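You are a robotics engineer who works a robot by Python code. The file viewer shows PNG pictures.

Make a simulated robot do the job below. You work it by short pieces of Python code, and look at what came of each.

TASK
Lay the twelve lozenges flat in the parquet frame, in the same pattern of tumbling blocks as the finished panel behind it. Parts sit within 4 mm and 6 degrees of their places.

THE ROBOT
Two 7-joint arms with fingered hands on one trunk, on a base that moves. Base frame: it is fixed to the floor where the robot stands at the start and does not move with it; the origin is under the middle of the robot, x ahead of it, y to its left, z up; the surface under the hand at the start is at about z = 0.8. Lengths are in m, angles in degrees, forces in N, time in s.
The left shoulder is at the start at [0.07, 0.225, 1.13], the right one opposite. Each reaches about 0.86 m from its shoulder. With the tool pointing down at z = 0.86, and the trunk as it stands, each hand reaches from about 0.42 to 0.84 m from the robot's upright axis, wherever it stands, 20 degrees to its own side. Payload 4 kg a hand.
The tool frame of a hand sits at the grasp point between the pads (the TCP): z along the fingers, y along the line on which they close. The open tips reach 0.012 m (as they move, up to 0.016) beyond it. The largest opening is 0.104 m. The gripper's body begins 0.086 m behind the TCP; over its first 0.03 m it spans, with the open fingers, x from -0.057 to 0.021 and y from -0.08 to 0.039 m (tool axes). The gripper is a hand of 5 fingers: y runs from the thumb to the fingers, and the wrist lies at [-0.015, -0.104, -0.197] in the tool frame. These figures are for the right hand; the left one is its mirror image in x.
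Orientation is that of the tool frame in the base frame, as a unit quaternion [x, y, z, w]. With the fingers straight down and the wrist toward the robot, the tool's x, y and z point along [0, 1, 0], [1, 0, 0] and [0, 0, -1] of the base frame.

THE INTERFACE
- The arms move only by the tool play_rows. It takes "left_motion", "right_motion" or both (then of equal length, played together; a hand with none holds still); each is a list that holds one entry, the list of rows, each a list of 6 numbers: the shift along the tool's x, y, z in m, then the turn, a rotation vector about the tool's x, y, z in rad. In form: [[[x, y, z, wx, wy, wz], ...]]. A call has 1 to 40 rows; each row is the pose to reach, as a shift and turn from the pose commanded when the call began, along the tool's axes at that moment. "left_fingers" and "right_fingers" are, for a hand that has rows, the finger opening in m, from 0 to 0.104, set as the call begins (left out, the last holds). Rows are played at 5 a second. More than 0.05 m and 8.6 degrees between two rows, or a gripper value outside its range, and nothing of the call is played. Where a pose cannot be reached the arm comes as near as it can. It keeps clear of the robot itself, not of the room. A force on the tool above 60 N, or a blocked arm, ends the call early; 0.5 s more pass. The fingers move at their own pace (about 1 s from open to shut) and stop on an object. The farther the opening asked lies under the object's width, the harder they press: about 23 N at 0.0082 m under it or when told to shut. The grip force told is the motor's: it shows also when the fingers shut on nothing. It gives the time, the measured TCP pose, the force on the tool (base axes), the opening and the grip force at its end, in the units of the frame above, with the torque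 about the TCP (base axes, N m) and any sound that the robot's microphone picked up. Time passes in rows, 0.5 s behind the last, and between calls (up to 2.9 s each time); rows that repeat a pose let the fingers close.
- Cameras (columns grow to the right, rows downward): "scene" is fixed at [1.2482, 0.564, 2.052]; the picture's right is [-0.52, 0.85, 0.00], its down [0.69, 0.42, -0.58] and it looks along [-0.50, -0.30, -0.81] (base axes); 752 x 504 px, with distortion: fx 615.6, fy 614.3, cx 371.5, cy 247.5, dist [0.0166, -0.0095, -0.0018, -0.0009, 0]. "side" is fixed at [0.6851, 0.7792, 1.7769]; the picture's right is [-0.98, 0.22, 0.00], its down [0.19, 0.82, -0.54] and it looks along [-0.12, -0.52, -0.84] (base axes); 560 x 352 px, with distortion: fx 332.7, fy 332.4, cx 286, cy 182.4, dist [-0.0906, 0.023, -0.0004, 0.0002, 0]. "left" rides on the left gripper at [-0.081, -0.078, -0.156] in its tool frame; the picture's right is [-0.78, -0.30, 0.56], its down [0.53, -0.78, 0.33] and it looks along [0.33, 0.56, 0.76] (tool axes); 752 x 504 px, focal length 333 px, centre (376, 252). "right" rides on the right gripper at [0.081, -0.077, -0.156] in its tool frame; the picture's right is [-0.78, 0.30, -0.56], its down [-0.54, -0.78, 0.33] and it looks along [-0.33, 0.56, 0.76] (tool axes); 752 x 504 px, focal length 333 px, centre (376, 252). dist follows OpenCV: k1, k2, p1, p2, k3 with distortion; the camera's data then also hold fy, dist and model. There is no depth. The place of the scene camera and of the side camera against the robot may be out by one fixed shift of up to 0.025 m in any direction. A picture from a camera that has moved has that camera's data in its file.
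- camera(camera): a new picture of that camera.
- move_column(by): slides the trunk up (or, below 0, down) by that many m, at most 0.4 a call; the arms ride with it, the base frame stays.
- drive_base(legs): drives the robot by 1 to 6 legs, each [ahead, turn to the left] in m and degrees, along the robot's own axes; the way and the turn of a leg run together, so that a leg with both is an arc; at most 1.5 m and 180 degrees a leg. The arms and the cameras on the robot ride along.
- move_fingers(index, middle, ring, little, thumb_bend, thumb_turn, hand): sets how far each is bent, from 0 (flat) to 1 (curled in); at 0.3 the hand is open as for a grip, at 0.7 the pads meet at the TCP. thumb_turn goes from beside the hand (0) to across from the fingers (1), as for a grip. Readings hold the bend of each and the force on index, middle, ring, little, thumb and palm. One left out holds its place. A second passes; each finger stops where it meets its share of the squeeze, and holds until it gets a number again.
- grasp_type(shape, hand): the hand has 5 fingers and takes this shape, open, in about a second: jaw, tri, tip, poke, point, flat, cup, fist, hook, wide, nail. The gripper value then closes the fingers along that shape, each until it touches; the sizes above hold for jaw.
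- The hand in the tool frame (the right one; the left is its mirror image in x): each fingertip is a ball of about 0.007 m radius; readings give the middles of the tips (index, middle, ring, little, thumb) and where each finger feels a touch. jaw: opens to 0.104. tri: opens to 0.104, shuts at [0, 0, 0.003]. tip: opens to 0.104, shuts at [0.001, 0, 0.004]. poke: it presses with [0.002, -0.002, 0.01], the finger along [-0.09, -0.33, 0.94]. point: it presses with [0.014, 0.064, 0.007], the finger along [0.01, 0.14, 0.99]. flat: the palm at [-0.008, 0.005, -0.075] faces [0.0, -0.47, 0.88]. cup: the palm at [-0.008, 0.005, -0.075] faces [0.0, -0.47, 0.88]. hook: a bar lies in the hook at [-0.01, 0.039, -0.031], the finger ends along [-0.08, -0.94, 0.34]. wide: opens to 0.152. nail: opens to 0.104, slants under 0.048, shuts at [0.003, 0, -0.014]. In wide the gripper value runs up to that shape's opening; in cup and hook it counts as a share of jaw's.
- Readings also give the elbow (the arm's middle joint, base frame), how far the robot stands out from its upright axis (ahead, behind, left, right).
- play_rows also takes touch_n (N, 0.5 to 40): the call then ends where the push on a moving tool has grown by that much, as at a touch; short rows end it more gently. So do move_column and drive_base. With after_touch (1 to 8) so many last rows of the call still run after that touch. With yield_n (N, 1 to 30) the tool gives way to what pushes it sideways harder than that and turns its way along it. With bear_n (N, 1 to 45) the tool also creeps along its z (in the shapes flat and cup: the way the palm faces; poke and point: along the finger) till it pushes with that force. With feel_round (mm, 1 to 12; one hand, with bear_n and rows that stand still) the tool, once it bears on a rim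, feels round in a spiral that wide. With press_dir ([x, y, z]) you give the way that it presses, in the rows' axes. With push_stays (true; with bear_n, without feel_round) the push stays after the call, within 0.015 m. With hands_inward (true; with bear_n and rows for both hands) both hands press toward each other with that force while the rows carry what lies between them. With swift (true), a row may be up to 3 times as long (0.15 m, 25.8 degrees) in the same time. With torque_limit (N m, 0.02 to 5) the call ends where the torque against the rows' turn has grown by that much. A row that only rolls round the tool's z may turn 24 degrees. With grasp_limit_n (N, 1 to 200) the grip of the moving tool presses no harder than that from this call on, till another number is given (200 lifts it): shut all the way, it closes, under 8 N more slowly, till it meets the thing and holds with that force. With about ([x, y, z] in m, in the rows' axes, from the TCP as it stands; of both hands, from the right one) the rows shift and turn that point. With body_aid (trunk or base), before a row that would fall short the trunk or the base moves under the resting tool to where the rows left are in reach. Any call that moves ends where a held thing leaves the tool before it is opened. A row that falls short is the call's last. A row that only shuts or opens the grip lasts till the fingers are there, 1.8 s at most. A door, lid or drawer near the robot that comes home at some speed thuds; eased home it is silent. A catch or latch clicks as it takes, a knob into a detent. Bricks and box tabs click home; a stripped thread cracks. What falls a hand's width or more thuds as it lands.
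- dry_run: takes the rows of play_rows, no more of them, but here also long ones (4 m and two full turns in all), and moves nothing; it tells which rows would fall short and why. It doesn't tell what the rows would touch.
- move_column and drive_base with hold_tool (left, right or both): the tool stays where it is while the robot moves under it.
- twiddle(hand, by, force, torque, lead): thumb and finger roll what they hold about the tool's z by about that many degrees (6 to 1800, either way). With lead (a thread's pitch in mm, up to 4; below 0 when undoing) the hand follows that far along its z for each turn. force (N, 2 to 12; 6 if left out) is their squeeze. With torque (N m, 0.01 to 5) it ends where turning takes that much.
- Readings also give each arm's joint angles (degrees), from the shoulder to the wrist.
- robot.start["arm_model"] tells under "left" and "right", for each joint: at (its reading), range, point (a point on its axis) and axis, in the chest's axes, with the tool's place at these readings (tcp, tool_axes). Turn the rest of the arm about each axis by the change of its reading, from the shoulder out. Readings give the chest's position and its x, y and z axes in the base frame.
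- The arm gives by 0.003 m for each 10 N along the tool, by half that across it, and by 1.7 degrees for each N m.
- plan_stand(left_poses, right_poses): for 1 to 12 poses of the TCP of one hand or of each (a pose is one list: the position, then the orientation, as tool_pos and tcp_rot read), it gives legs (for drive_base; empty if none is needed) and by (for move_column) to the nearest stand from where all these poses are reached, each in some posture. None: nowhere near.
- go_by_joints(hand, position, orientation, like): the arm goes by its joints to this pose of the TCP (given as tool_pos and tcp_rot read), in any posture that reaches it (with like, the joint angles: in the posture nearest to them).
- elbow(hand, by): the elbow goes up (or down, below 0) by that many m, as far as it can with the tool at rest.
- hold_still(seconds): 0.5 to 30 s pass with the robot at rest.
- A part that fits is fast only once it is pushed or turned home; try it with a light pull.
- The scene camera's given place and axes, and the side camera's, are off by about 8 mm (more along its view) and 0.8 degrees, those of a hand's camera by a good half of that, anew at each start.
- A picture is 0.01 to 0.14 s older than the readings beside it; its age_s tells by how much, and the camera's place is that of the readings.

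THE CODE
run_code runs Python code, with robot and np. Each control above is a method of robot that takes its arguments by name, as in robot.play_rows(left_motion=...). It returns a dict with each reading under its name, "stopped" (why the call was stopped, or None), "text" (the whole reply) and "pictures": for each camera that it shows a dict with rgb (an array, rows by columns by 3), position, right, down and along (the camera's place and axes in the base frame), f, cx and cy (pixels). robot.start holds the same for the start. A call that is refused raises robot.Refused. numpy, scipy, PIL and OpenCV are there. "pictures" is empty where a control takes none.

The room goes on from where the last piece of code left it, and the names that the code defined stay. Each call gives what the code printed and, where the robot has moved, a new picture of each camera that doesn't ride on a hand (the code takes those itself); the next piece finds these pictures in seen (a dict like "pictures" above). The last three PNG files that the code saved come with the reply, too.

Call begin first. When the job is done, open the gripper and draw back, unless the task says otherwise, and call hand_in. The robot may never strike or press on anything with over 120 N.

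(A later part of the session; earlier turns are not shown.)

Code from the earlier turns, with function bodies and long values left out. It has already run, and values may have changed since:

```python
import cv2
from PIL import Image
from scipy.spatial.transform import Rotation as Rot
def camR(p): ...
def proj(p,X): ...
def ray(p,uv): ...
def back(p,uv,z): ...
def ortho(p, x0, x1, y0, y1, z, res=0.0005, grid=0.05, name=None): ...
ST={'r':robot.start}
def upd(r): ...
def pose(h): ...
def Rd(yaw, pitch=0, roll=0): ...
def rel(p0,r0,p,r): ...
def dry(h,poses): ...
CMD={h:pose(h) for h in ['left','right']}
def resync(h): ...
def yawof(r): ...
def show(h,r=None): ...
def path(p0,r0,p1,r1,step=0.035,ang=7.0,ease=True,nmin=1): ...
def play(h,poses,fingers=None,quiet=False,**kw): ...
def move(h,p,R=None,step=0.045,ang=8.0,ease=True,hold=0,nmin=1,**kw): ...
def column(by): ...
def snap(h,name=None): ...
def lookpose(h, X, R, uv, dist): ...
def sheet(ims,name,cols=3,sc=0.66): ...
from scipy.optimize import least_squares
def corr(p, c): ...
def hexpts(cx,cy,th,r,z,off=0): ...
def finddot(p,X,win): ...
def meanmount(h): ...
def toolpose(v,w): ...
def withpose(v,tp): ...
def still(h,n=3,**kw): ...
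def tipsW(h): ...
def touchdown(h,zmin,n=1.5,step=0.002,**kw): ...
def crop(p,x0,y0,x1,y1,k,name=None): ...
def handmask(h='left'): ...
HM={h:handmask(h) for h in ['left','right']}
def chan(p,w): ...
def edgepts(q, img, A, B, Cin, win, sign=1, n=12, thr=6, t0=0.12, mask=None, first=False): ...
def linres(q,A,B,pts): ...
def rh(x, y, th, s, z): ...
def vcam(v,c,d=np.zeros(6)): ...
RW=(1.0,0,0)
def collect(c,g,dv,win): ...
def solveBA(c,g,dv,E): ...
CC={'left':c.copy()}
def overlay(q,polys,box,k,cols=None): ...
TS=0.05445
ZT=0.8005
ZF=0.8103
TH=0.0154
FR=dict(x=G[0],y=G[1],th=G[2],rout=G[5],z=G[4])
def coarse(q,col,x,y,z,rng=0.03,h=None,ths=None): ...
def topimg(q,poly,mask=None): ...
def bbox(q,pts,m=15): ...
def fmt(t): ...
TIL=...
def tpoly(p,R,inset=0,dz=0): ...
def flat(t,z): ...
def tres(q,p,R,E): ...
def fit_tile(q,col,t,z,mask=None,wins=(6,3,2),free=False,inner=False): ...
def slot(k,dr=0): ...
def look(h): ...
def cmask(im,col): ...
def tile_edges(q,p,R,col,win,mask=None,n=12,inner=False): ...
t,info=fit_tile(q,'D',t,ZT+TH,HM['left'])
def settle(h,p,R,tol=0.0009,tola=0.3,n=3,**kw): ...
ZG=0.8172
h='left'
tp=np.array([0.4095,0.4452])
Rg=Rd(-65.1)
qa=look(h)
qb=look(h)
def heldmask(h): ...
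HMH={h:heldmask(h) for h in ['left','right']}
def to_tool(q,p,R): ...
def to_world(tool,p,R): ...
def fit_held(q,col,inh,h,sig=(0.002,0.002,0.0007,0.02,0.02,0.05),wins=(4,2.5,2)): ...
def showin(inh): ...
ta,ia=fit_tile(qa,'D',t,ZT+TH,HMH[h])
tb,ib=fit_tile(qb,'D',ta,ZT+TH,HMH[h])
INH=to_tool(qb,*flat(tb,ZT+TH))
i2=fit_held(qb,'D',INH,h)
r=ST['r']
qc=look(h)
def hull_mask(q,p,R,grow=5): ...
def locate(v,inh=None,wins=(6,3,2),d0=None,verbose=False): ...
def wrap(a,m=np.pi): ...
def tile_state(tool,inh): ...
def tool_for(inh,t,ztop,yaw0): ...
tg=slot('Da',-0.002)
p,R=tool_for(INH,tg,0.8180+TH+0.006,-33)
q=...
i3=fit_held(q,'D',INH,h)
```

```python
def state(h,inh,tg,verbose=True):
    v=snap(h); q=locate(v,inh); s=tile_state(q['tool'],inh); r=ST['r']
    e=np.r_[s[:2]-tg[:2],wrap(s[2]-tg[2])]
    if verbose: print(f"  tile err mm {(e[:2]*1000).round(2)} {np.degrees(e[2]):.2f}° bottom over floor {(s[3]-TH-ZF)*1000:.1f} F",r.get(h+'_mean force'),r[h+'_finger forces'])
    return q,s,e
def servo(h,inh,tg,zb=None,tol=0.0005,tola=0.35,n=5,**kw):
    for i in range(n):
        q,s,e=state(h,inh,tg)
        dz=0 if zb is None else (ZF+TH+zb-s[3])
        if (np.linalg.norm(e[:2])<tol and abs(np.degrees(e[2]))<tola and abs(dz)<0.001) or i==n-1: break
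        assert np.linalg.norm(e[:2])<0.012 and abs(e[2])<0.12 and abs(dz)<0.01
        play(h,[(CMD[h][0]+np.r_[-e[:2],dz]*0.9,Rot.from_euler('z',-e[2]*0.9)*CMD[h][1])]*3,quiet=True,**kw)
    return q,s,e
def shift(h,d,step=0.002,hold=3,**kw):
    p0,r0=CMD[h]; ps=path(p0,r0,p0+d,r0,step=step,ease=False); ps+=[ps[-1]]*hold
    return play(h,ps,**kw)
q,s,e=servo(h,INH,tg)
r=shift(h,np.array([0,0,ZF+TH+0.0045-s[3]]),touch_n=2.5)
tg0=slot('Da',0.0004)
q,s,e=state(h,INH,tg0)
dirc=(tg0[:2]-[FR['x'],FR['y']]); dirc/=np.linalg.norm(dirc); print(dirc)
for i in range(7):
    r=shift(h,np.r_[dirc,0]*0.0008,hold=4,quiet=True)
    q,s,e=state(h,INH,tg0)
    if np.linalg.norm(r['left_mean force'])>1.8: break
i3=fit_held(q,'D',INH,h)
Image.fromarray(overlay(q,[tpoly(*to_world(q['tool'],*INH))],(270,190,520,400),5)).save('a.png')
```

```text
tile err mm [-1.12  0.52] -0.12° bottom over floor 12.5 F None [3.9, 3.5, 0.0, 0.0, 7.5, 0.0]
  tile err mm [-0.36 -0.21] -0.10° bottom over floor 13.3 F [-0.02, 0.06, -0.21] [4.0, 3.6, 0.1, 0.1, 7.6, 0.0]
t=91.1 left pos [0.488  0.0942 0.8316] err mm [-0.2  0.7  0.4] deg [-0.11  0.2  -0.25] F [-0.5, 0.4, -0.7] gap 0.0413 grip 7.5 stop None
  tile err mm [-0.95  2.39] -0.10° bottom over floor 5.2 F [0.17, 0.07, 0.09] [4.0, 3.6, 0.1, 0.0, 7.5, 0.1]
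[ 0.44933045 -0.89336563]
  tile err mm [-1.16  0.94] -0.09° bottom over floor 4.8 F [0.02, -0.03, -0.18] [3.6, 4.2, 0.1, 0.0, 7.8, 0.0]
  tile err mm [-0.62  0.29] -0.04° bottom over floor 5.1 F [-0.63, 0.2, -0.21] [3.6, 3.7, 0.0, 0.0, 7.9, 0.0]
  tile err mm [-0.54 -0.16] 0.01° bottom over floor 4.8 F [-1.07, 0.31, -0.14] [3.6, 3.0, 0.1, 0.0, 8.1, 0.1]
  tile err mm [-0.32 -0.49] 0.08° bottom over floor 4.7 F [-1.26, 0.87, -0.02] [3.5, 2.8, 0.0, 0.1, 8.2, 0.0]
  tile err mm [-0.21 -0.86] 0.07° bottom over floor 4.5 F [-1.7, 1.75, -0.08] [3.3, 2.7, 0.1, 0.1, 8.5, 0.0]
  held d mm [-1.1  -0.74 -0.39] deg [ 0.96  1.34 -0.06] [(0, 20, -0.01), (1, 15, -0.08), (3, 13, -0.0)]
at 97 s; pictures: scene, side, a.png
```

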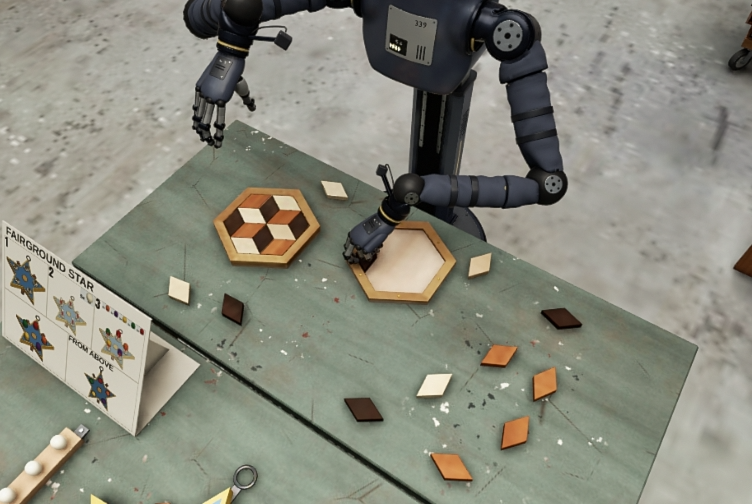

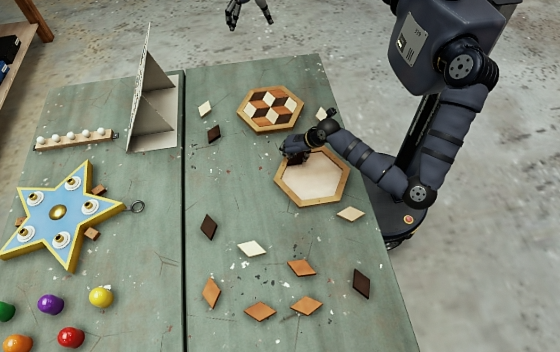

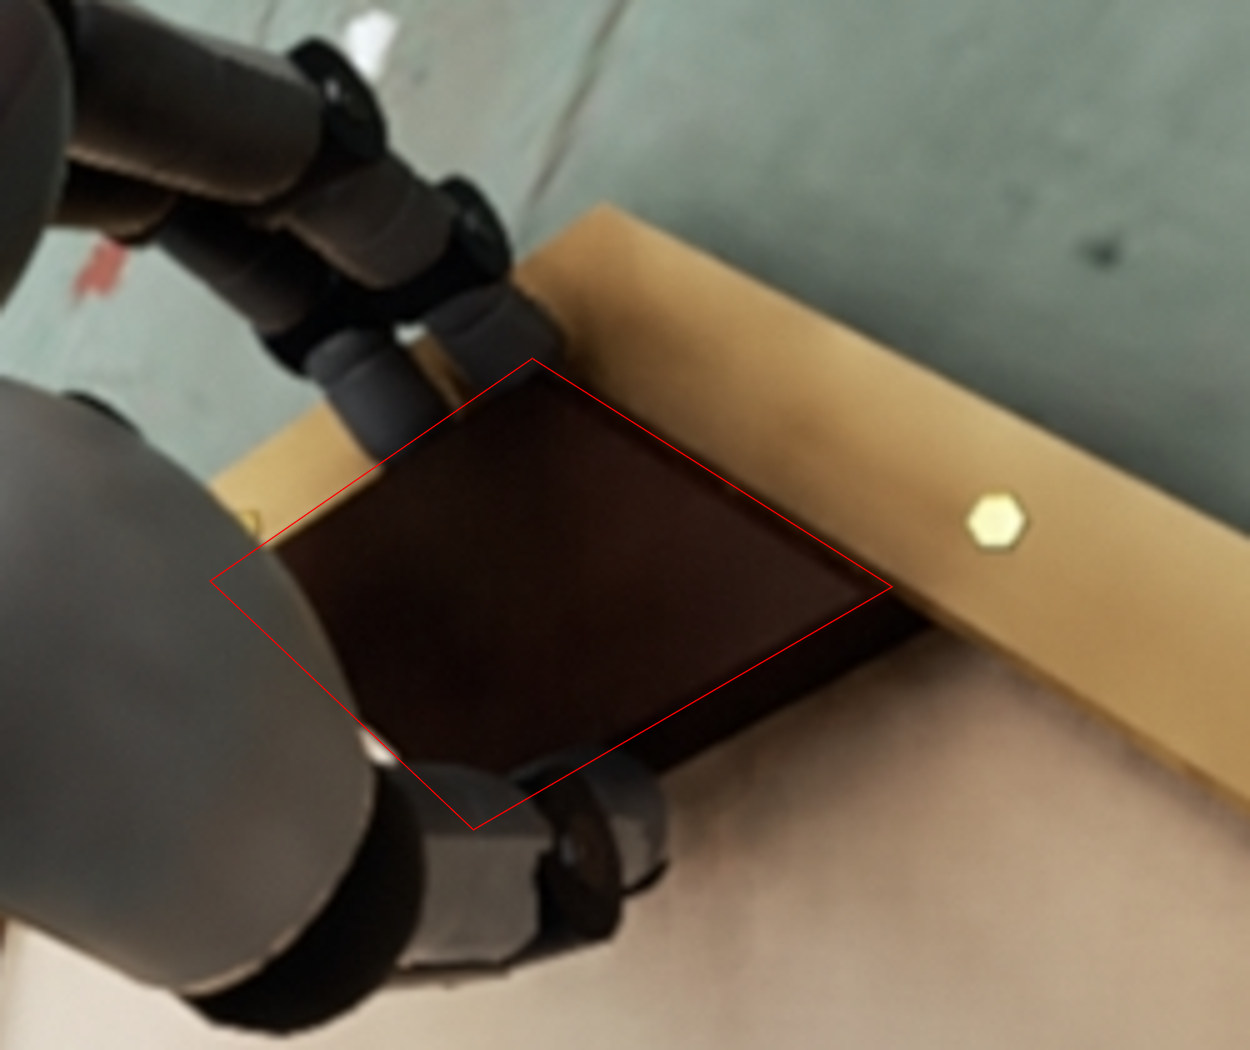

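```python
shift(h,np.r_[-dirc*0.0008,0],quiet=True)
r=shift(h,np.array([0,0,-0.005]),step=0.001,hold=0,touch_n=2.0)
r=still(h,3); q,s,e=state(h,INH,tg0)
r=still(h,4,fingers=0.054)
shift(h,np.array([0,0,0.03]),step=0.008,hold=2)
q=locate(snap(h),verbose=True)
t,info=fit_tile(q,'D',tg0,ZF+TH,HMH[h]); print(fmt(t),fmt(tg0),info)
a=overlay(q,[rh(*tg0,TS,ZF+TH)],(300,200,550,400),4)
p=lookpose(h,[0.46,0.15,0.82],Rd(-33,15,0),(530,260),0.27); print(p)
move(h,p,Rd(-33,15,0),hold=2)
q=locate(snap(h),verbose=True)
t,info=fit_tile(q,'D',tg0,ZF+TH,HMH[h]); print(fmt(t),fmt(tg0),info)
bb=bbox(q,rh(*tg0,TS,ZF+TH),25)
Image.fromarray(a).save('a.png'); Image.fromarray(overlay(q,[rh(*tg0,TS,ZF+TH)],bb,6)).save('b.png')
```

```text
t=99.2 left pos [0.4875 0.0904 0.829 ] err mm [-2.2 -0.2  2.8] deg [-0.01  0.26  0.01] F [-0.2, 0.6, 1.3] gap 0.0414 grip 7.9 stop stopped in row 5 (left hand): the force on the tool changed by as much as was asked; the commanded pose now lies on the row's line, as far along as the tool got
t=99.9 left pos [0.4876 0.0901 0.829 ] err mm [ 0.1 -0.3  0. ] deg [0. 0. 0.] F [-0.7, 2.3, 0.6] gap 0.0411 grip 7.8 stop None
  tile err mm [-0.24 -1.17] 0.06° bottom over floor 3.2 F [-1.22, 1.43, 0.58] [3.8, 2.9, 0.1, 0.0, 8.4, 0.0]
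t=101.8 left pos [0.4883 0.0901 0.8292] err mm [ 0.8 -0.3  0.2] deg [-0.1  -0.05 -0.41] F [-0.9, -0.1, 0.0] gap 0.0542 grip 0.0 stop None
t=103.1 left pos [0.4873 0.0912 0.8592] err mm [-0.2  0.8  0.2] deg [-0.1  -0.05 -0.26] F [-0.1, -0.4, 0.4] gap 0.0542 grip 0.1 stop None
  loc [ 0.57 -0.76 -0.12] [ 0.01 -0.    0.02] [(0, 14, 0.01), (3, 9, 0.03), (4, 24, -0.01), (5, 13, 0.03)]
(0.4856,0.0930,27.56°) (0.4869,0.0940,26.70°) {'n': [(0, 6, 0.02), (1, 10, -0.32), (2, 12, 0.06), (3, 12, -0.2)], 'rms': 0.2}
[0.50966032 0.21725945 0.91631942]
t=104.6 left pos [0.5094 0.2183 0.9177] err mm [-0.3  1.   1.4] deg [-0.16 -0.38 -0.06] F [0.1, -0.2, 0.9] gap 0.0542 grip 0.0 stop None
  loc [-0.42  0.94  0.59] [ 0.05  0.   -0.  ] [(0, 17, -0.07), (1, 15, -0.03), (2, 23, 0.04), (3, 9, -0.09), (4, 24, -0.0), (5, 24, 0.05)]
(0.4867,0.0946,26.71°) (0.4869,0.0940,26.70°) {'n': [(0, 12, -0.26), (1, 12, -0.22), (2, 12, -0.2), (3, 12, -0.28)], 'rms': 0.24}
at 105 s; pictures: scene, side, a.png, b.png
```

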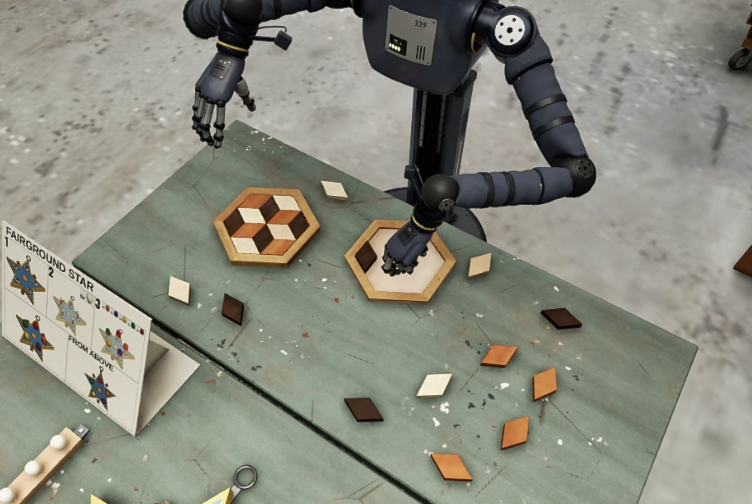

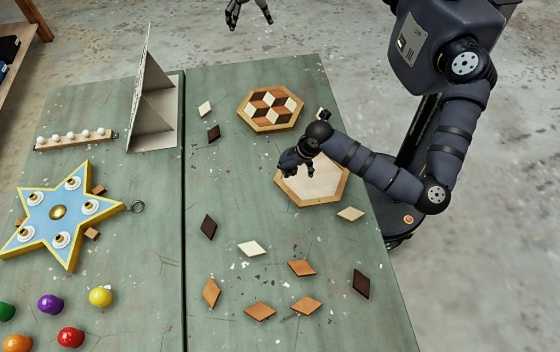

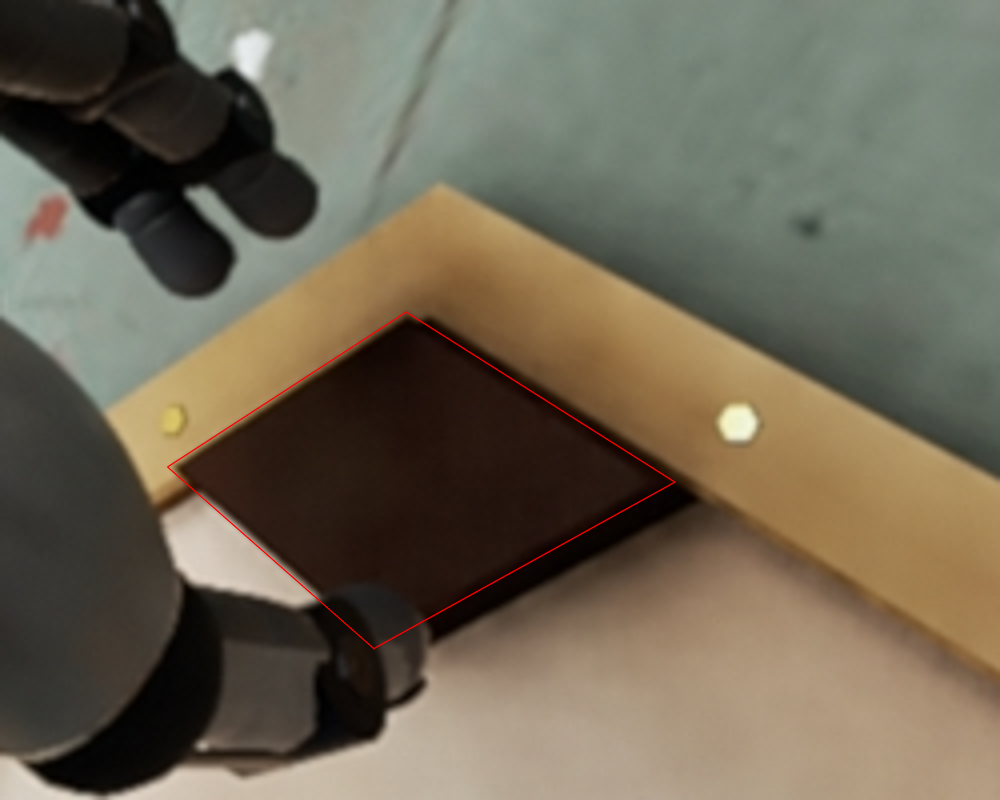

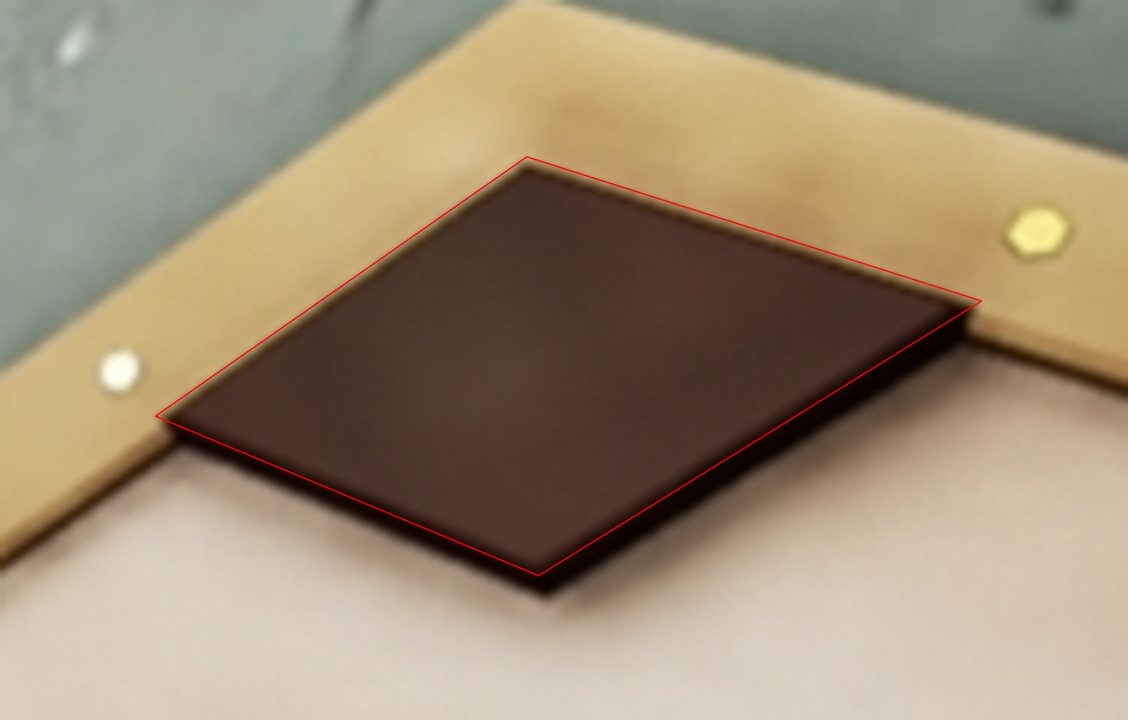

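```python
PLACED={'Da':np.array([0.4868,0.0943,np.radians(26.7)])}
HELD={}
ZUP=0.90
def travel(h,p,R,zup=ZUP,**kw):
    p=np.asarray(p,float); p0,r0=CMD[h]; z=max(zup,p[2])
    ps=[]
    if p0[2]<zup-0.002:
        ps+=path(p0,r0,np.r_[p0[:2],zup],r0,0.03,6); p0=ps[-1][0]
    ps+=path(p0,r0,np.r_[p[:2],z],R,0.04,6.5)
    if p[2]<z: ps+=path(ps[-1][0],R,p,R,0.025,6)
    ps+=[ps[-1]]*2
    rows=[rel(*CMD[h],a,b) for a,b in ps]; sub=rows if len(rows)<=40 else rows[::2]+[rows[-1]]
    d=robot.dry_run(**{h+'_motion':[sub]})['text'].split('\n')[0]
    if 'every row' not in d: raise RuntimeError(d)
    r=play(h,ps,**kw)
    if r['stopped'] or np.linalg.norm(pose(h)[0]-p)>0.005: raise RuntimeError('travel failed')
    return r
def gyaw(t,yaw0):
    c=[np.degrees(t[2])+d+180*k for d in (60,-60) for k in range(-3,3)]
    return min(c,key=lambda a:abs(a-yaw0))
def touches(h):
    l=[l for l in ST['r']['text'].split('\n') if l.startswith(h+'_touch')]
    if not l: return None
    return eval(l[0].split(':',1)[1].replace('-,','None,').replace(', -]',', None]'))
def pick(h,name,yaw0,zg=0.8168,op=0.063,zs=ZT):
    col=name[0]; t=TIL[name]; yw=gyaw(t,yaw0); dz=zs-ZT
    travel(h,np.r_[t[:2],0.86+dz],Rd(yw),fingers=op,quiet=True)
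    q=look(h); t,sc=coarse(q,col,t[0],t[1],zs+TH,h=h,rng=0.035); t,info=fit_tile(q,col,t,zs+TH,HMH[h]); print(name,fmt(t),round(sc,2),info)
    Image.fromarray(overlay(q,[rh(*t,TS,zs+TH)],(200,130,600,480),2)).save('a.png')
    assert sc>0.55 and info['rms']<0.5 and len(info['n'])>=3
    TIL[name]=t; yw2=gyaw(t,yw); assert abs(yw2-yw)<15; yw=yw2
    off=CMD[h][0]-q['tool'][0]
    move(h,np.r_[t[:2],0.836+dz]+off*0.7,Rd(yw),step=0.015,hold=2,quiet=True)
    q=look(h); t,info=fit_tile(q,col,t,zs+TH,HMH[h]); yw=gyaw(t,yw)
    e=np.r_[t[:2],zg+dz]-q['tool'][0]; er=Rd(yw)*q['tool'][1].inv(); print('  corr',(e*1000).round(1),info)
    assert np.linalg.norm(e[:2])<0.005
    p0,r0=CMD[h]; ps=path(p0,r0,p0+e,er*r0,0.005,ease=False); ps+=[ps[-1]]*2
    r=play(h,ps,touch_n=3.5,quiet=True); assert not r['stopped']
    ez=zg+dz-pose(h)[0][2]
    if abs(ez)>0.0008: play(h,[(CMD[h][0]+[0,0,ez*0.8],CMD[h][1])]*2,quiet=True)
    r=still(h,7,fingers=0.0,grasp_limit_n=8)
    q=look(h); tb,ib=fit_tile(q,col,t,zs+TH,HMH[h]); inh=to_tool(q,*flat(tb,zs+TH)); showin(inh); print('  ',ib,r[h+'_finger forces'],touches(h))
    assert 0.038<r[h+'_finger_gap']<0.047
    p=CMD[h][0]; play(h,[(p+[0,0,d],CMD[h][1]) for d in [0.003,0.008,0.016,0.028,0.04,0.05,0.055,0.055]],quiet=True)
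    q2=look(h); i3=fit_held(q2,col,inh,h); print('  ',ST['r'][h+'_finger forces'],touches(h))
    bx=(290,230,490,410) if h=='left' else (262,230,462,410)
    sheet([overlay(qq,[tpoly(*to_world(qq['tool'],*inh))],bx,3) for qq in (q,q2)],'a.png',2,1.0)
    HELD[h]=dict(name=name,col=col,inh=inh,q=q2)
    return inh
TIL['L1']=np.array([0.3671,0.344,np.radians(168.14)])
move(h,CMD[h][0],Rd(-33),quiet=True)
INH=pick('left','L1',-72,op=0.061)
```

```text
L1 (0.3682,0.3445,168.52°) 0.89 {'n': [(0, 12, 0.12), (1, 12, 0.77), (2, 7, 0.28), (3, 11, 0.05)], 'rms': 0.14}
  corr [ -0.8  -0.7 -18.8] {'n': [(0, 12, 0.07), (1, 9, 0.08), (2, 5, 1.25), (3, 9, 0.03)], 'rms': 0.26}
t=113.9 left pos [0.3675 0.3433 0.8171] err mm [ 0.6  0.4 -0.9] deg [0.02 0.02 0.17] F [0.0, 0.3, 0.0] gap 0.0419 grip 8.3 stop None
  in hand mm [-0.49 -1.35  1.37] normal [-0.001 -0.004 -1.   ] long [-0.868 -0.497  0.003]
   {'n': [(0, 12, -0.02), (1, 8, -0.38), (3, 8, -0.24)], 'rms': 0.13} [4.3, 3.9, 0.0, 0.0, 8.0, 0.0] [[-0.0087, 0.0227, 0.0035], [0.0093, 0.0218, 0.0036], None, None, [0.0007, -0.0248, 0.0028]]
  held d mm [ 1.04  0.16 -0.11] deg [ 3.02 -1.79  0.72] [(0, 20, -0.12), (1, 11, -0.03), (3, 11, -0.1)]
   [4.1, 3.9, 0.1, 0.0, 7.9, 0.0] [[-0.0092, 0.0212, 0.0038], [0.0098, 0.022, 0.0042], None, None, [0.0008, -0.0249, 0.0027]]
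at 116 s; pictures: scene, side, a.png
```

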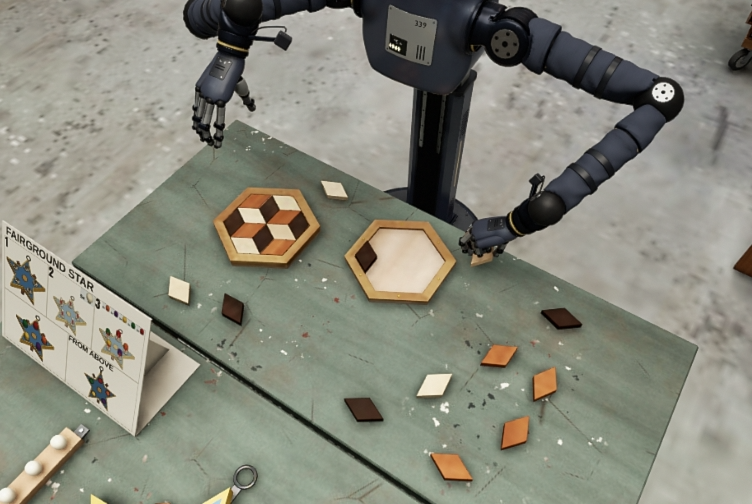

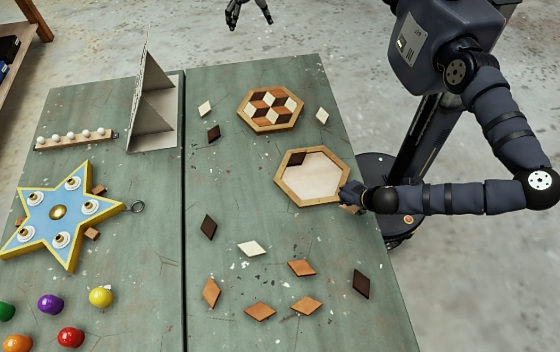

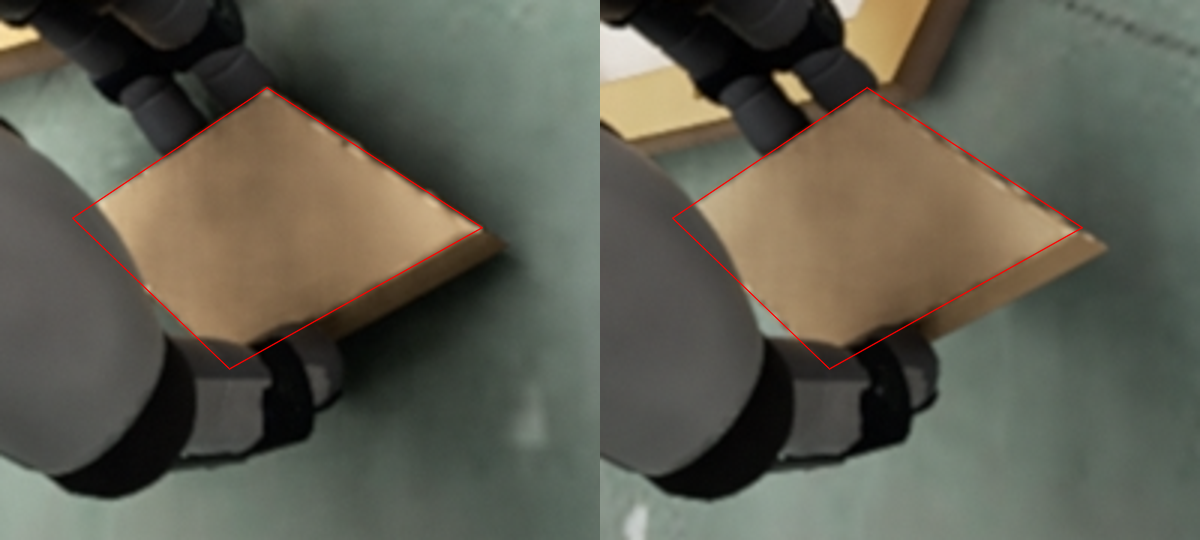

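```python
for k in ['Lb','La']:
    p,R=tool_for(INH,slot(k),0.83,27)
    ps=path(*CMD[h],np.r_[p[:2],0.9],R,0.04,6.5); ps+=[(p,R)]
    print(k,p.round(4),dry(h,ps)['text'].split('\n')[0])
print(ST['r']['left_joint angles'],ST['r']['left_elbow'])
```

```text
Lb [0.3676 0.1743 0.8314] every row is in reach
La [0.5332 0.1647 0.8314] every row is in reach
[14.5, 87.5, -43.0, 112.4, 113.4, -43.4, -67.4] [0.0926, 0.5548, 1.2052]
at 116 s; pictures: scene, side
```

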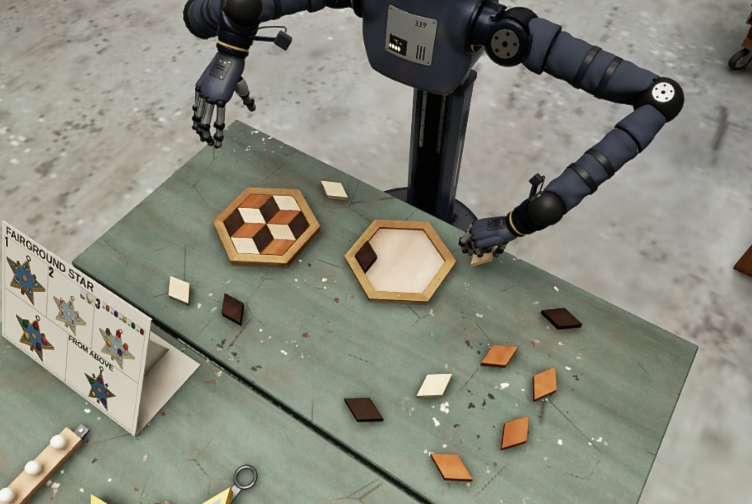

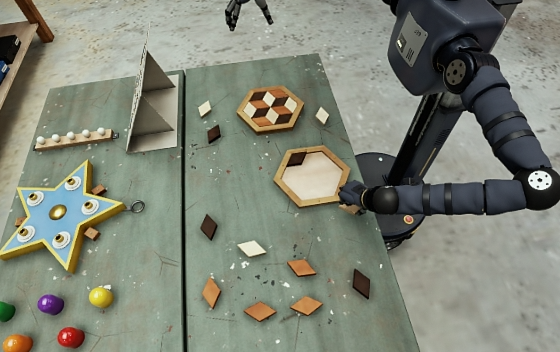

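```python
def radial(k):
    d=slot(k)[:2]-[FR['x'],FR['y']]; return d/np.linalg.norm(d)
def held_pic(h,q,name='a.png',extra=[]):
    bx=(250,180,530,440) if h=='left' else (222,180,502,440)
    im=overlay(q,[tpoly(*to_world(q['tool'],*HELD[h]['inh']))]+extra,bx,3)
    if name: Image.fromarray(im).save(name)
    return im
def approach(h,k,yaw0,dr,zb,via=None):
    inh=HELD[h]['inh']; tg=slot(k,dr) if np.isscalar(dr) else dr
    p,R=tool_for(inh,tg,ZF+TH+zb+0.012,yaw0); assert abs(yawof(R)-yaw0)<10
    if via is not None: travel(h,via[0],via[1],quiet=True)
    travel(h,p-OFF[h],R,quiet=True)
    q,s,e=state(h,inh,tg); assert np.linalg.norm(e[:2])<0.008
    p0,r0=CMD[h]
    ps=path(p0,r0,p0+np.r_[-e[:2],ZF+TH+zb-s[3]],Rot.from_euler('z',-e[2])*r0,0.004,ease=False); ps+=[ps[-1]]*2
    r=play(h,ps,touch_n=3,quiet=True); assert not r['stopped']
    q,s,e=servo(h,inh,tg,tol=0.0007)
    fit_held(q,HELD[h]['col'],inh,h)
    return q,s,e
OFF={'left':np.zeros(3),'right':np.zeros(3)}
def seat_outer(h,k,s):
    inh=HELD[h]['inh']; tg0=slot(k,0.0004); d=radial(k)
    r=shift(h,np.array([0,0,ZF+TH+0.004-s[3]]),touch_n=2.5,quiet=True)
    r=shift(h,np.array([0,0,-0.005]),step=0.001,hold=0,touch_n=2.0,quiet=True)
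    shift(h,np.array([0,0,0.001]),hold=3,quiet=True)
    q,s,e=state(h,inh,tg0)
    for i in range(7):
        F=np.array(ST['r'][h+'_mean force'])
        if -F[:2]@d>0.9: break
        lat=-(e[:2]-(e[:2]@d)*d)*0.5
        shift(h,np.r_[d*0.0008+lat,0],hold=4,quiet=True)
        q,s,e=state(h,inh,tg0)
        if e[:2]@d>0.0016: break
    return q,s,e
def release(h,k,op=0.054):
    r=still(h,3,fingers=op,quiet=True)
    shift(h,np.array([0,0,0.03]),step=0.008,hold=2,quiet=True)
    q=locate(snap(h)); tg=slot(k)
    t,info=fit_tile(q,k[0],tg,ZF+TH,HMH[h]); print(k,'lies off by mm',((t-tg)[:2]*1000).round(2),np.degrees(t[2]-tg[2]).round(2),info)
    PLACED[k]=t; HELD.pop(h,None)
    bx=(270,190,600,450) if h=='left' else (152,190,482,450)
    Image.fromarray(overlay(q,[rh(*tg,TS,ZF+TH)],bx,3)).save('b.png')
    return q
q,s,e=approach('left','Lb',27,-0.002,0.012,via=((0.42,0.24,0.9),Rd(-15)))
q,s,e=seat_outer('left','Lb',s)
held_pic('left',q);
```

```text
tile err mm [ 1.04 -0.42] -0.25° bottom over floor 24.1 F [0.06, -0.2, -0.55] [3.9, 3.9, 0.0, 0.0, 8.0, 0.0]
  tile err mm [-0.29  0.68] 0.23° bottom over floor 11.8 F [0.2, 0.05, -0.22] [3.8, 4.2, 0.1, 0.0, 7.9, 0.1]
  tile err mm [ 0.32 -0.11] 0.23° bottom over floor 11.7 F [-0.45, -0.01, -0.75] [3.8, 4.1, 0.0, 0.0, 7.9, 0.0]
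  held d mm [-0.12 -0.08 -0.31] deg [-0.41  2.16 -0.6 ] [(0, 14, 0.01), (1, 15, 0.11), (3, 13, -0.18)]
t=127.6 left pos [0.37   0.1735 0.8284] err mm [ 1.2 -0.5  2.2] deg [ 0.1  -0.06  0.12] F [1.0, 0.1, 0.2] gap 0.042 grip 8.5 stop stopped in row 5 (left hand): the force on the tool changed by as much as was asked; the commanded pose now lies on the row's line, as far along as the tool got
  tile err mm [2.71 0.67] 0.22° bottom over floor 2.5 F [0.35, 0.13, -0.32] [3.7, 4.0, 0.0, 0.1, 7.9, 0.1]
  tile err mm [2.   0.16] 0.22° bottom over floor 2.1 F [-0.07, 0.07, -0.41] [3.8, 4.0, 0.0, 0.0, 7.8, 0.0]
  tile err mm [2.03 0.16] 0.22° bottom over floor 2.1 F [0.12, 0.08, -0.07] [3.6, 4.3, 0.0, 0.0, 7.9, 0.0]
  tile err mm [0.84 0.04] 0.31° bottom over floor 2.8 F [0.44, 0.49, -0.18] [4.1, 4.4, 0.1, 0.0, 7.5, 0.0]
  tile err mm [ 0.12 -0.01] 0.31° bottom over floor 3.1 F [1.33, 0.79, -0.01] [4.5, 4.7, 0.0, 0.0, 7.3, 0.0]
at 133 s; pictures: scene, side, a.png
```

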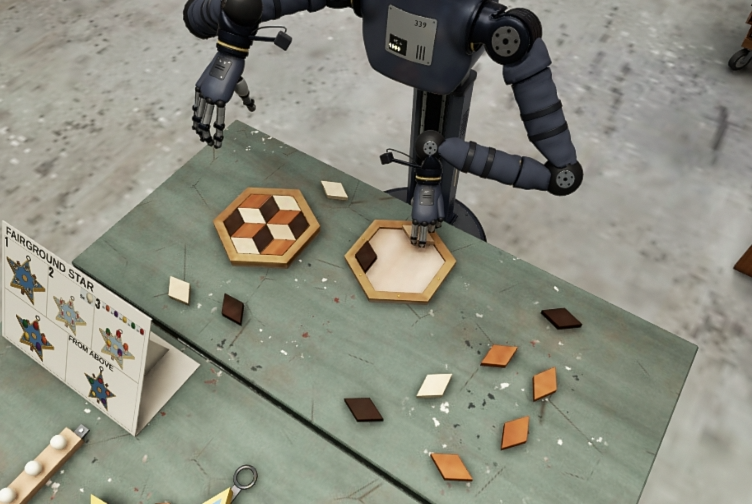

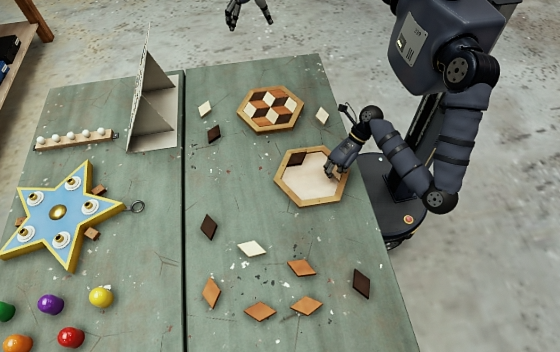

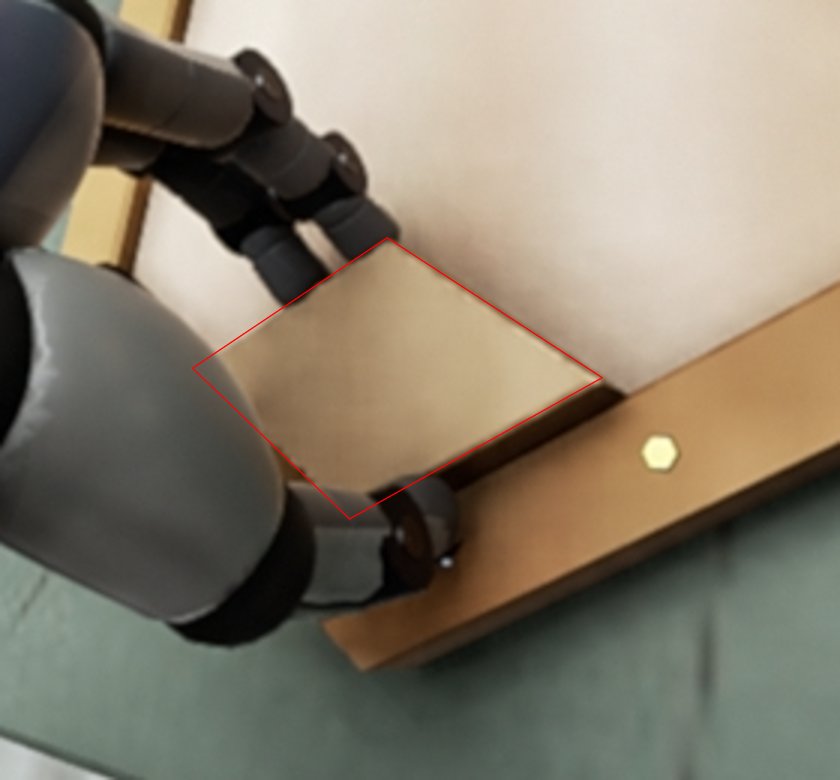

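```python
tg0=slot('Lb',0.0004); xt=CMD[h][1].apply([1,0,0])
for i in range(4):
    shift(h,xt*0.0006,hold=4,quiet=True); q,s,e=state(h,INH,tg0)
    if np.array(ST['r']['left_mean force'])@xt<-0.6: break
release(h,'Lb')
def survey(h,R,uv=(540,260),dist=0.30,name='a.png',keys=None,X=None,show=True):
    p=lookpose(h,[FR['x'],FR['y'],0.82] if X is None else X,R,uv if h=='left' else (752-uv[0],uv[1]),dist)
    travel(h,p-OFF[h],R,quiet=True); q=locate(snap(h),verbose=True); out={}
    for k in (keys or PLACED):
        t,info=fit_tile(q,k[0],PLACED[k],ZF+TH,HMH[h],wins=(2.5,2)); tg=slot(k); out[k]=t
        print(k,'off mm',((t-tg)[:2]*1000).round(2),np.degrees(t[2]-tg[2]).round(2),info)
    if name: ortho(q,FR['x']-0.125,FR['x']+0.125,FR['y']-0.125,FR['y']+0.125,ZF+TH,res=0.00022,grid=0,name=name)
    return q,out
q,o=survey(h,Rd(0,20,0))
```

```text
tile err mm [-0.21  0.12] 0.27° bottom over floor 3.2 F [2.4, 0.12, 0.21] [4.6, 5.0, 0.0, 0.1, 7.1, 0.0]
Lb lies off by mm [-0.18 -0.41] -0.43 {'n': [(0, 7, -0.29), (1, 11, -0.02), (2, 12, -0.4), (3, 4, -0.1)], 'rms': 0.21}
  loc [-0.12  0.82  0.83] [ 0.   -0.04 -0.04] [(0, 23, 0.03), (1, 23, 0.01), (2, 24, -0.06), (3, 21, 0.03), (4, 21, -0.02), (5, 24, -0.01)]
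Da off mm [0.07 0.2 ] -0.07 {'n': [(0, 12, -0.29), (1, 12, -0.3), (2, 12, -0.21), (3, 12, -0.36)], 'rms': 0.28}
Lb off mm [-0.09  0.14] 0.28 {'n': [(0, 12, -0.79), (1, 12, -0.24), (2, 12, -0.22), (3, 12, -0.3)], 'rms': 0.31}
at 140 s; pictures: scene, side, b.png, a.png
```

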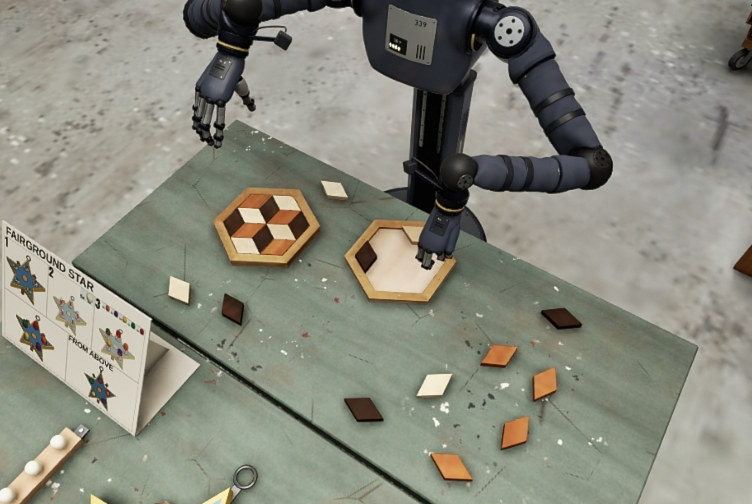

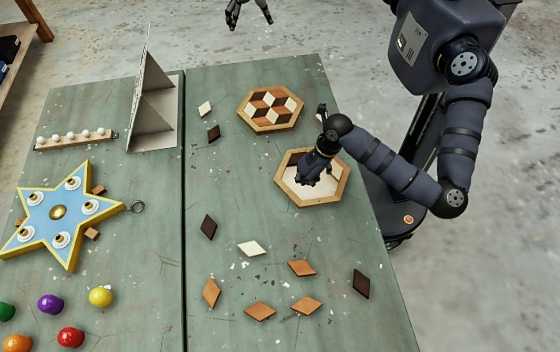

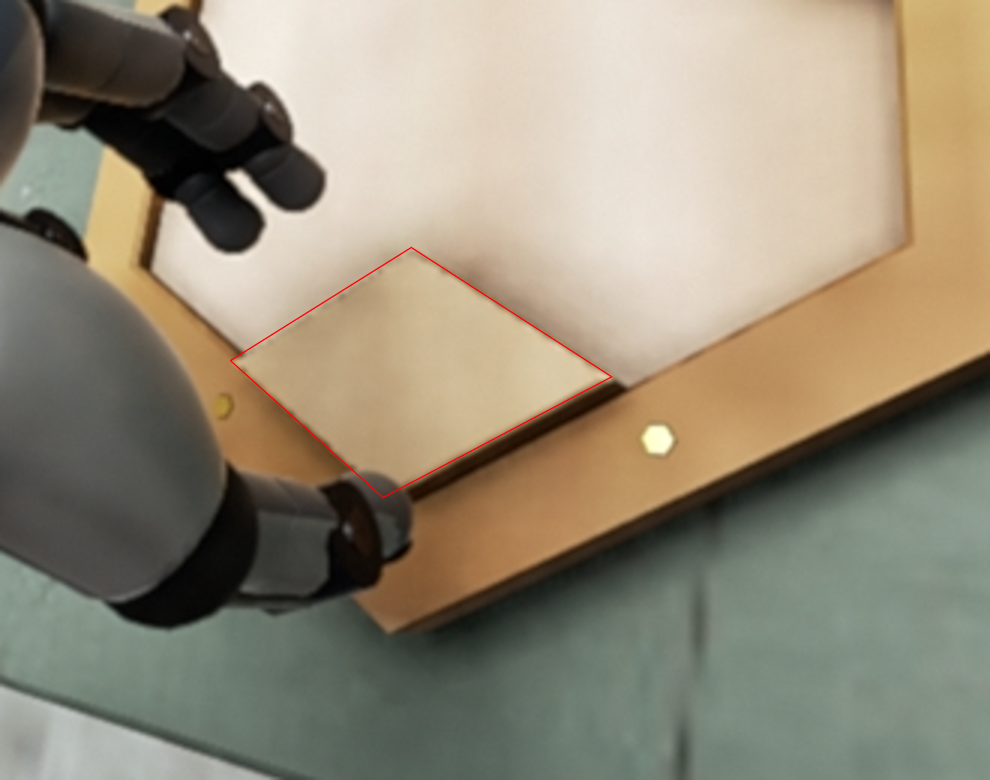

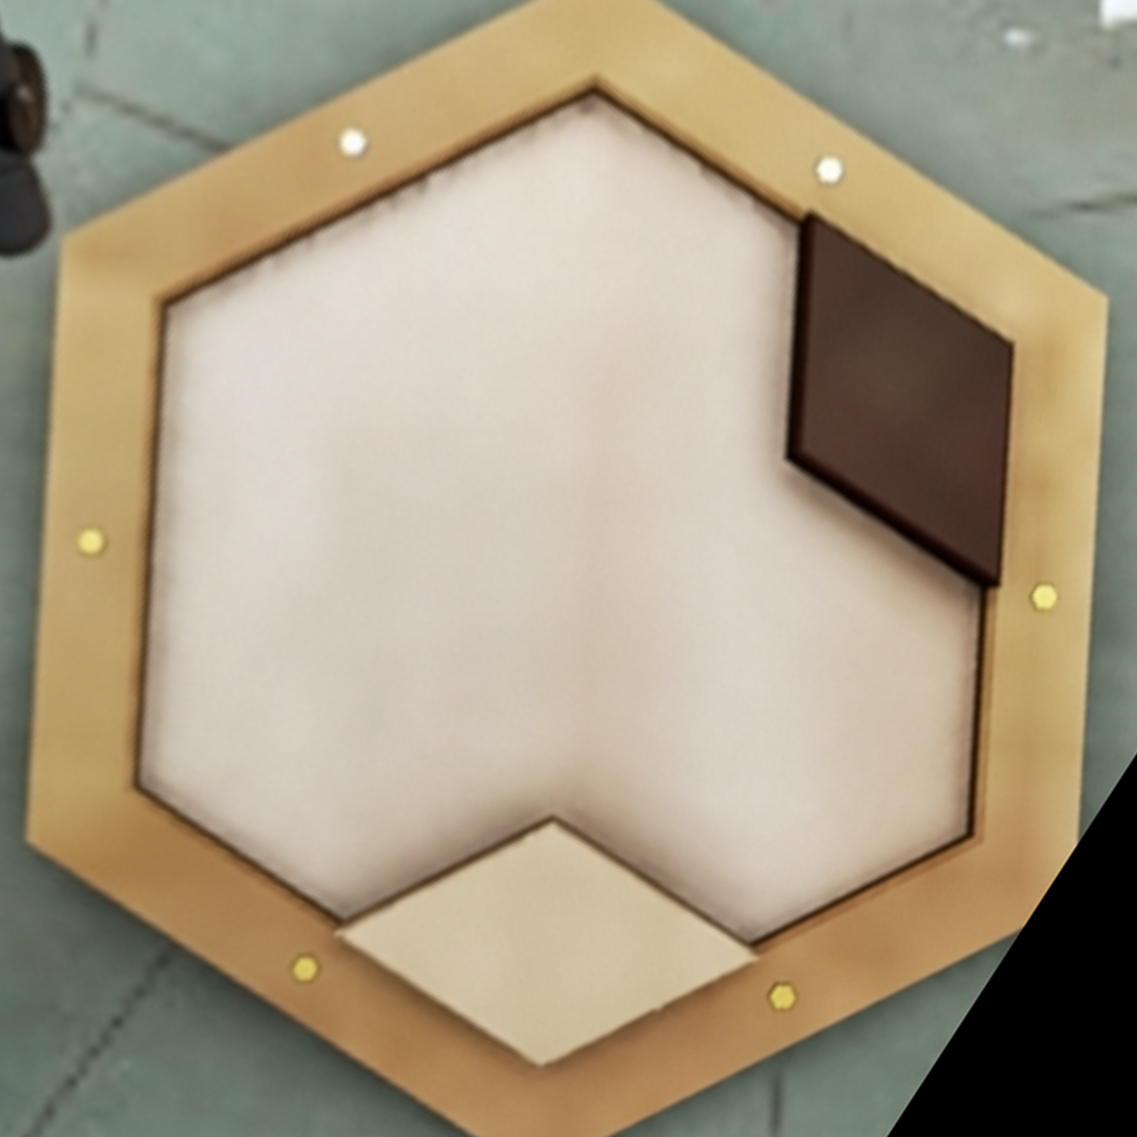

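```python
PLACED.update(o)
TIL['D2']=np.array([0.408,0.565,np.radians(96.7)])
TIL['O1']=np.array([0.567,0.481,np.radians(144.3)])
for k in ['O2','O3','L2','O4','D3','D4','L3','L4']: TIL[k]=TIL[k]+[-0.025,-0.011,0]
INH=pick('left','D2',-23)
q,s,e=approach('left','Db',-93,-0.002,0.012)
q,s,e=seat_outer('left','Db',s)
held_pic('left',q,'c.png');
```

```text
D2 (0.4074,0.5660,96.74°) 0.73 {'n': [(0, 5, -0.9), (1, 12, 0.02), (2, 12, -0.07), (3, 6, 0.04)], 'rms': 0.15}
  corr [  0.5  -0.3 -19.3] {'n': [(0, 2, -0.99), (1, 12, 0.02), (2, 12, -0.02), (3, 7, 0.04)], 'rms': 0.15}
t=148.4 left pos [0.4074 0.5658 0.8172] err mm [ 0.1  0.6 -0.1] deg [-0.35 -0.24 -0.22] F [0.5, -1.2, -0.4] gap 0.0424 grip 7.8 stop None
  in hand mm [-1.03 -1.94  1.24] normal [-0.002  0.003 -1.   ] long [ 0.866 -0.499 -0.003]
   {'n': [(0, 2, -0.95), (1, 12, 0.03), (2, 10, -0.13), (3, 5, 0.02)], 'rms': 0.19} [3.6, 3.8, 0.0, 0.0, 7.4, 0.0] [[-0.0084, 0.0221, 0.004], [0.0084, 0.0219, 0.0039], None, None, [-0.0006, -0.025, 0.0034]]
  held d mm [ 1.47  0.53 -2.06] deg [ 0.85 -0.13  0.69] [(0, 3, -0.06), (1, 20, 0.04), (2, 16, -0.16), (3, 8, -0.08)]
   [3.6, 3.8, 0.0, 0.0, 7.4, 0.0] [[-0.009, 0.0222, 0.0038], [0.0078, 0.0228, 0.0043], None, None, [0.0005, -0.0254, 0.0029]]
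  tile err mm [-0.84  0.22] -0.07° bottom over floor 24.8 F [0.05, -0.04, -0.57] [3.5, 3.6, 0.0, 0.1, 7.1, 0.1]
  tile err mm [0.25 0.79] -0.07° bottom over floor 12.0 F [-0.31, -0.05, -0.11] [4.1, 3.5, 0.0, 0.0, 7.7, 0.0]
  tile err mm [0.31 0.71] -0.09° bottom over floor 12.1 F [0.0, 0.1, -0.44] [4.1, 3.5, 0.0, 0.0, 7.6, 0.0]
  tile err mm [ 0.1  -0.63] -0.07° bottom over floor 11.8 F [0.2, -0.03, -0.29] [4.0, 3.3, 0.0, 0.1, 7.3, 0.0]
  held d mm [ 0.59 -0.72 -1.28] deg [ 1.06 -1.29  0.81] [(0, 3, -0.07), (1, 20, 0.0), (2, 18, -0.1), (3, 8, -0.03)]
t=161.2 left pos [0.4148 0.2376 0.8292] err mm [0.5 0.4 3.9] deg [-0.12 -0.23 -0.28] F [-1.0, 0.0, 1.4] gap 0.0433 grip 8.2 stop stopped in row 5 (left hand): the force on the tool changed by as much as was asked; the commanded pose now lies on the row's line, as far along as the tool got
  tile err mm [ 1.34 -2.93] -0.08° bottom over floor 2.8 F [-0.01, -0.07, 0.02] [4.0, 3.4, 0.1, 0.0, 7.4, 0.1]
  tile err mm [ 1.01 -1.92] -0.08° bottom over floor 3.2 F [-0.18, 0.14, -0.65] [4.0, 3.3, 0.0, 0.0, 7.3, 0.0]
  tile err mm [ 0.6  -0.94] -0.07° bottom over floor 3.1 F [-0.03, -0.08, -0.11] [3.4, 3.3, 0.1, 0.0, 6.7, 0.1]
  tile err mm [ 0.23 -0.03] -0.08° bottom over floor 2.8 F [-0.1, -0.1, -0.62] [3.3, 3.3, 0.0, 0.0, 6.7, 0.1]
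  tile err mm [ 0.25 -0.07] -0.08° bottom over floor 2.9 F [-0.24, -0.08, -0.19] [3.4, 3.4, 0.0, 0.0, 6.7, 0.0]
  tile err mm [-1.08  0.31] -0.07° bottom over floor 3.7 F [-0.08, -0.26, -0.35] [3.6, 3.5, 0.0, 0.1, 6.8, 0.0]
  tile err mm [-1.1   0.58] -0.05° bottom over floor 3.7 F [0.3, -1.53, 0.18] [4.4, 3.8, 0.0, 0.1, 6.8, 0.0]
at 169 s; pictures: scene, side, a.png, c.png
```

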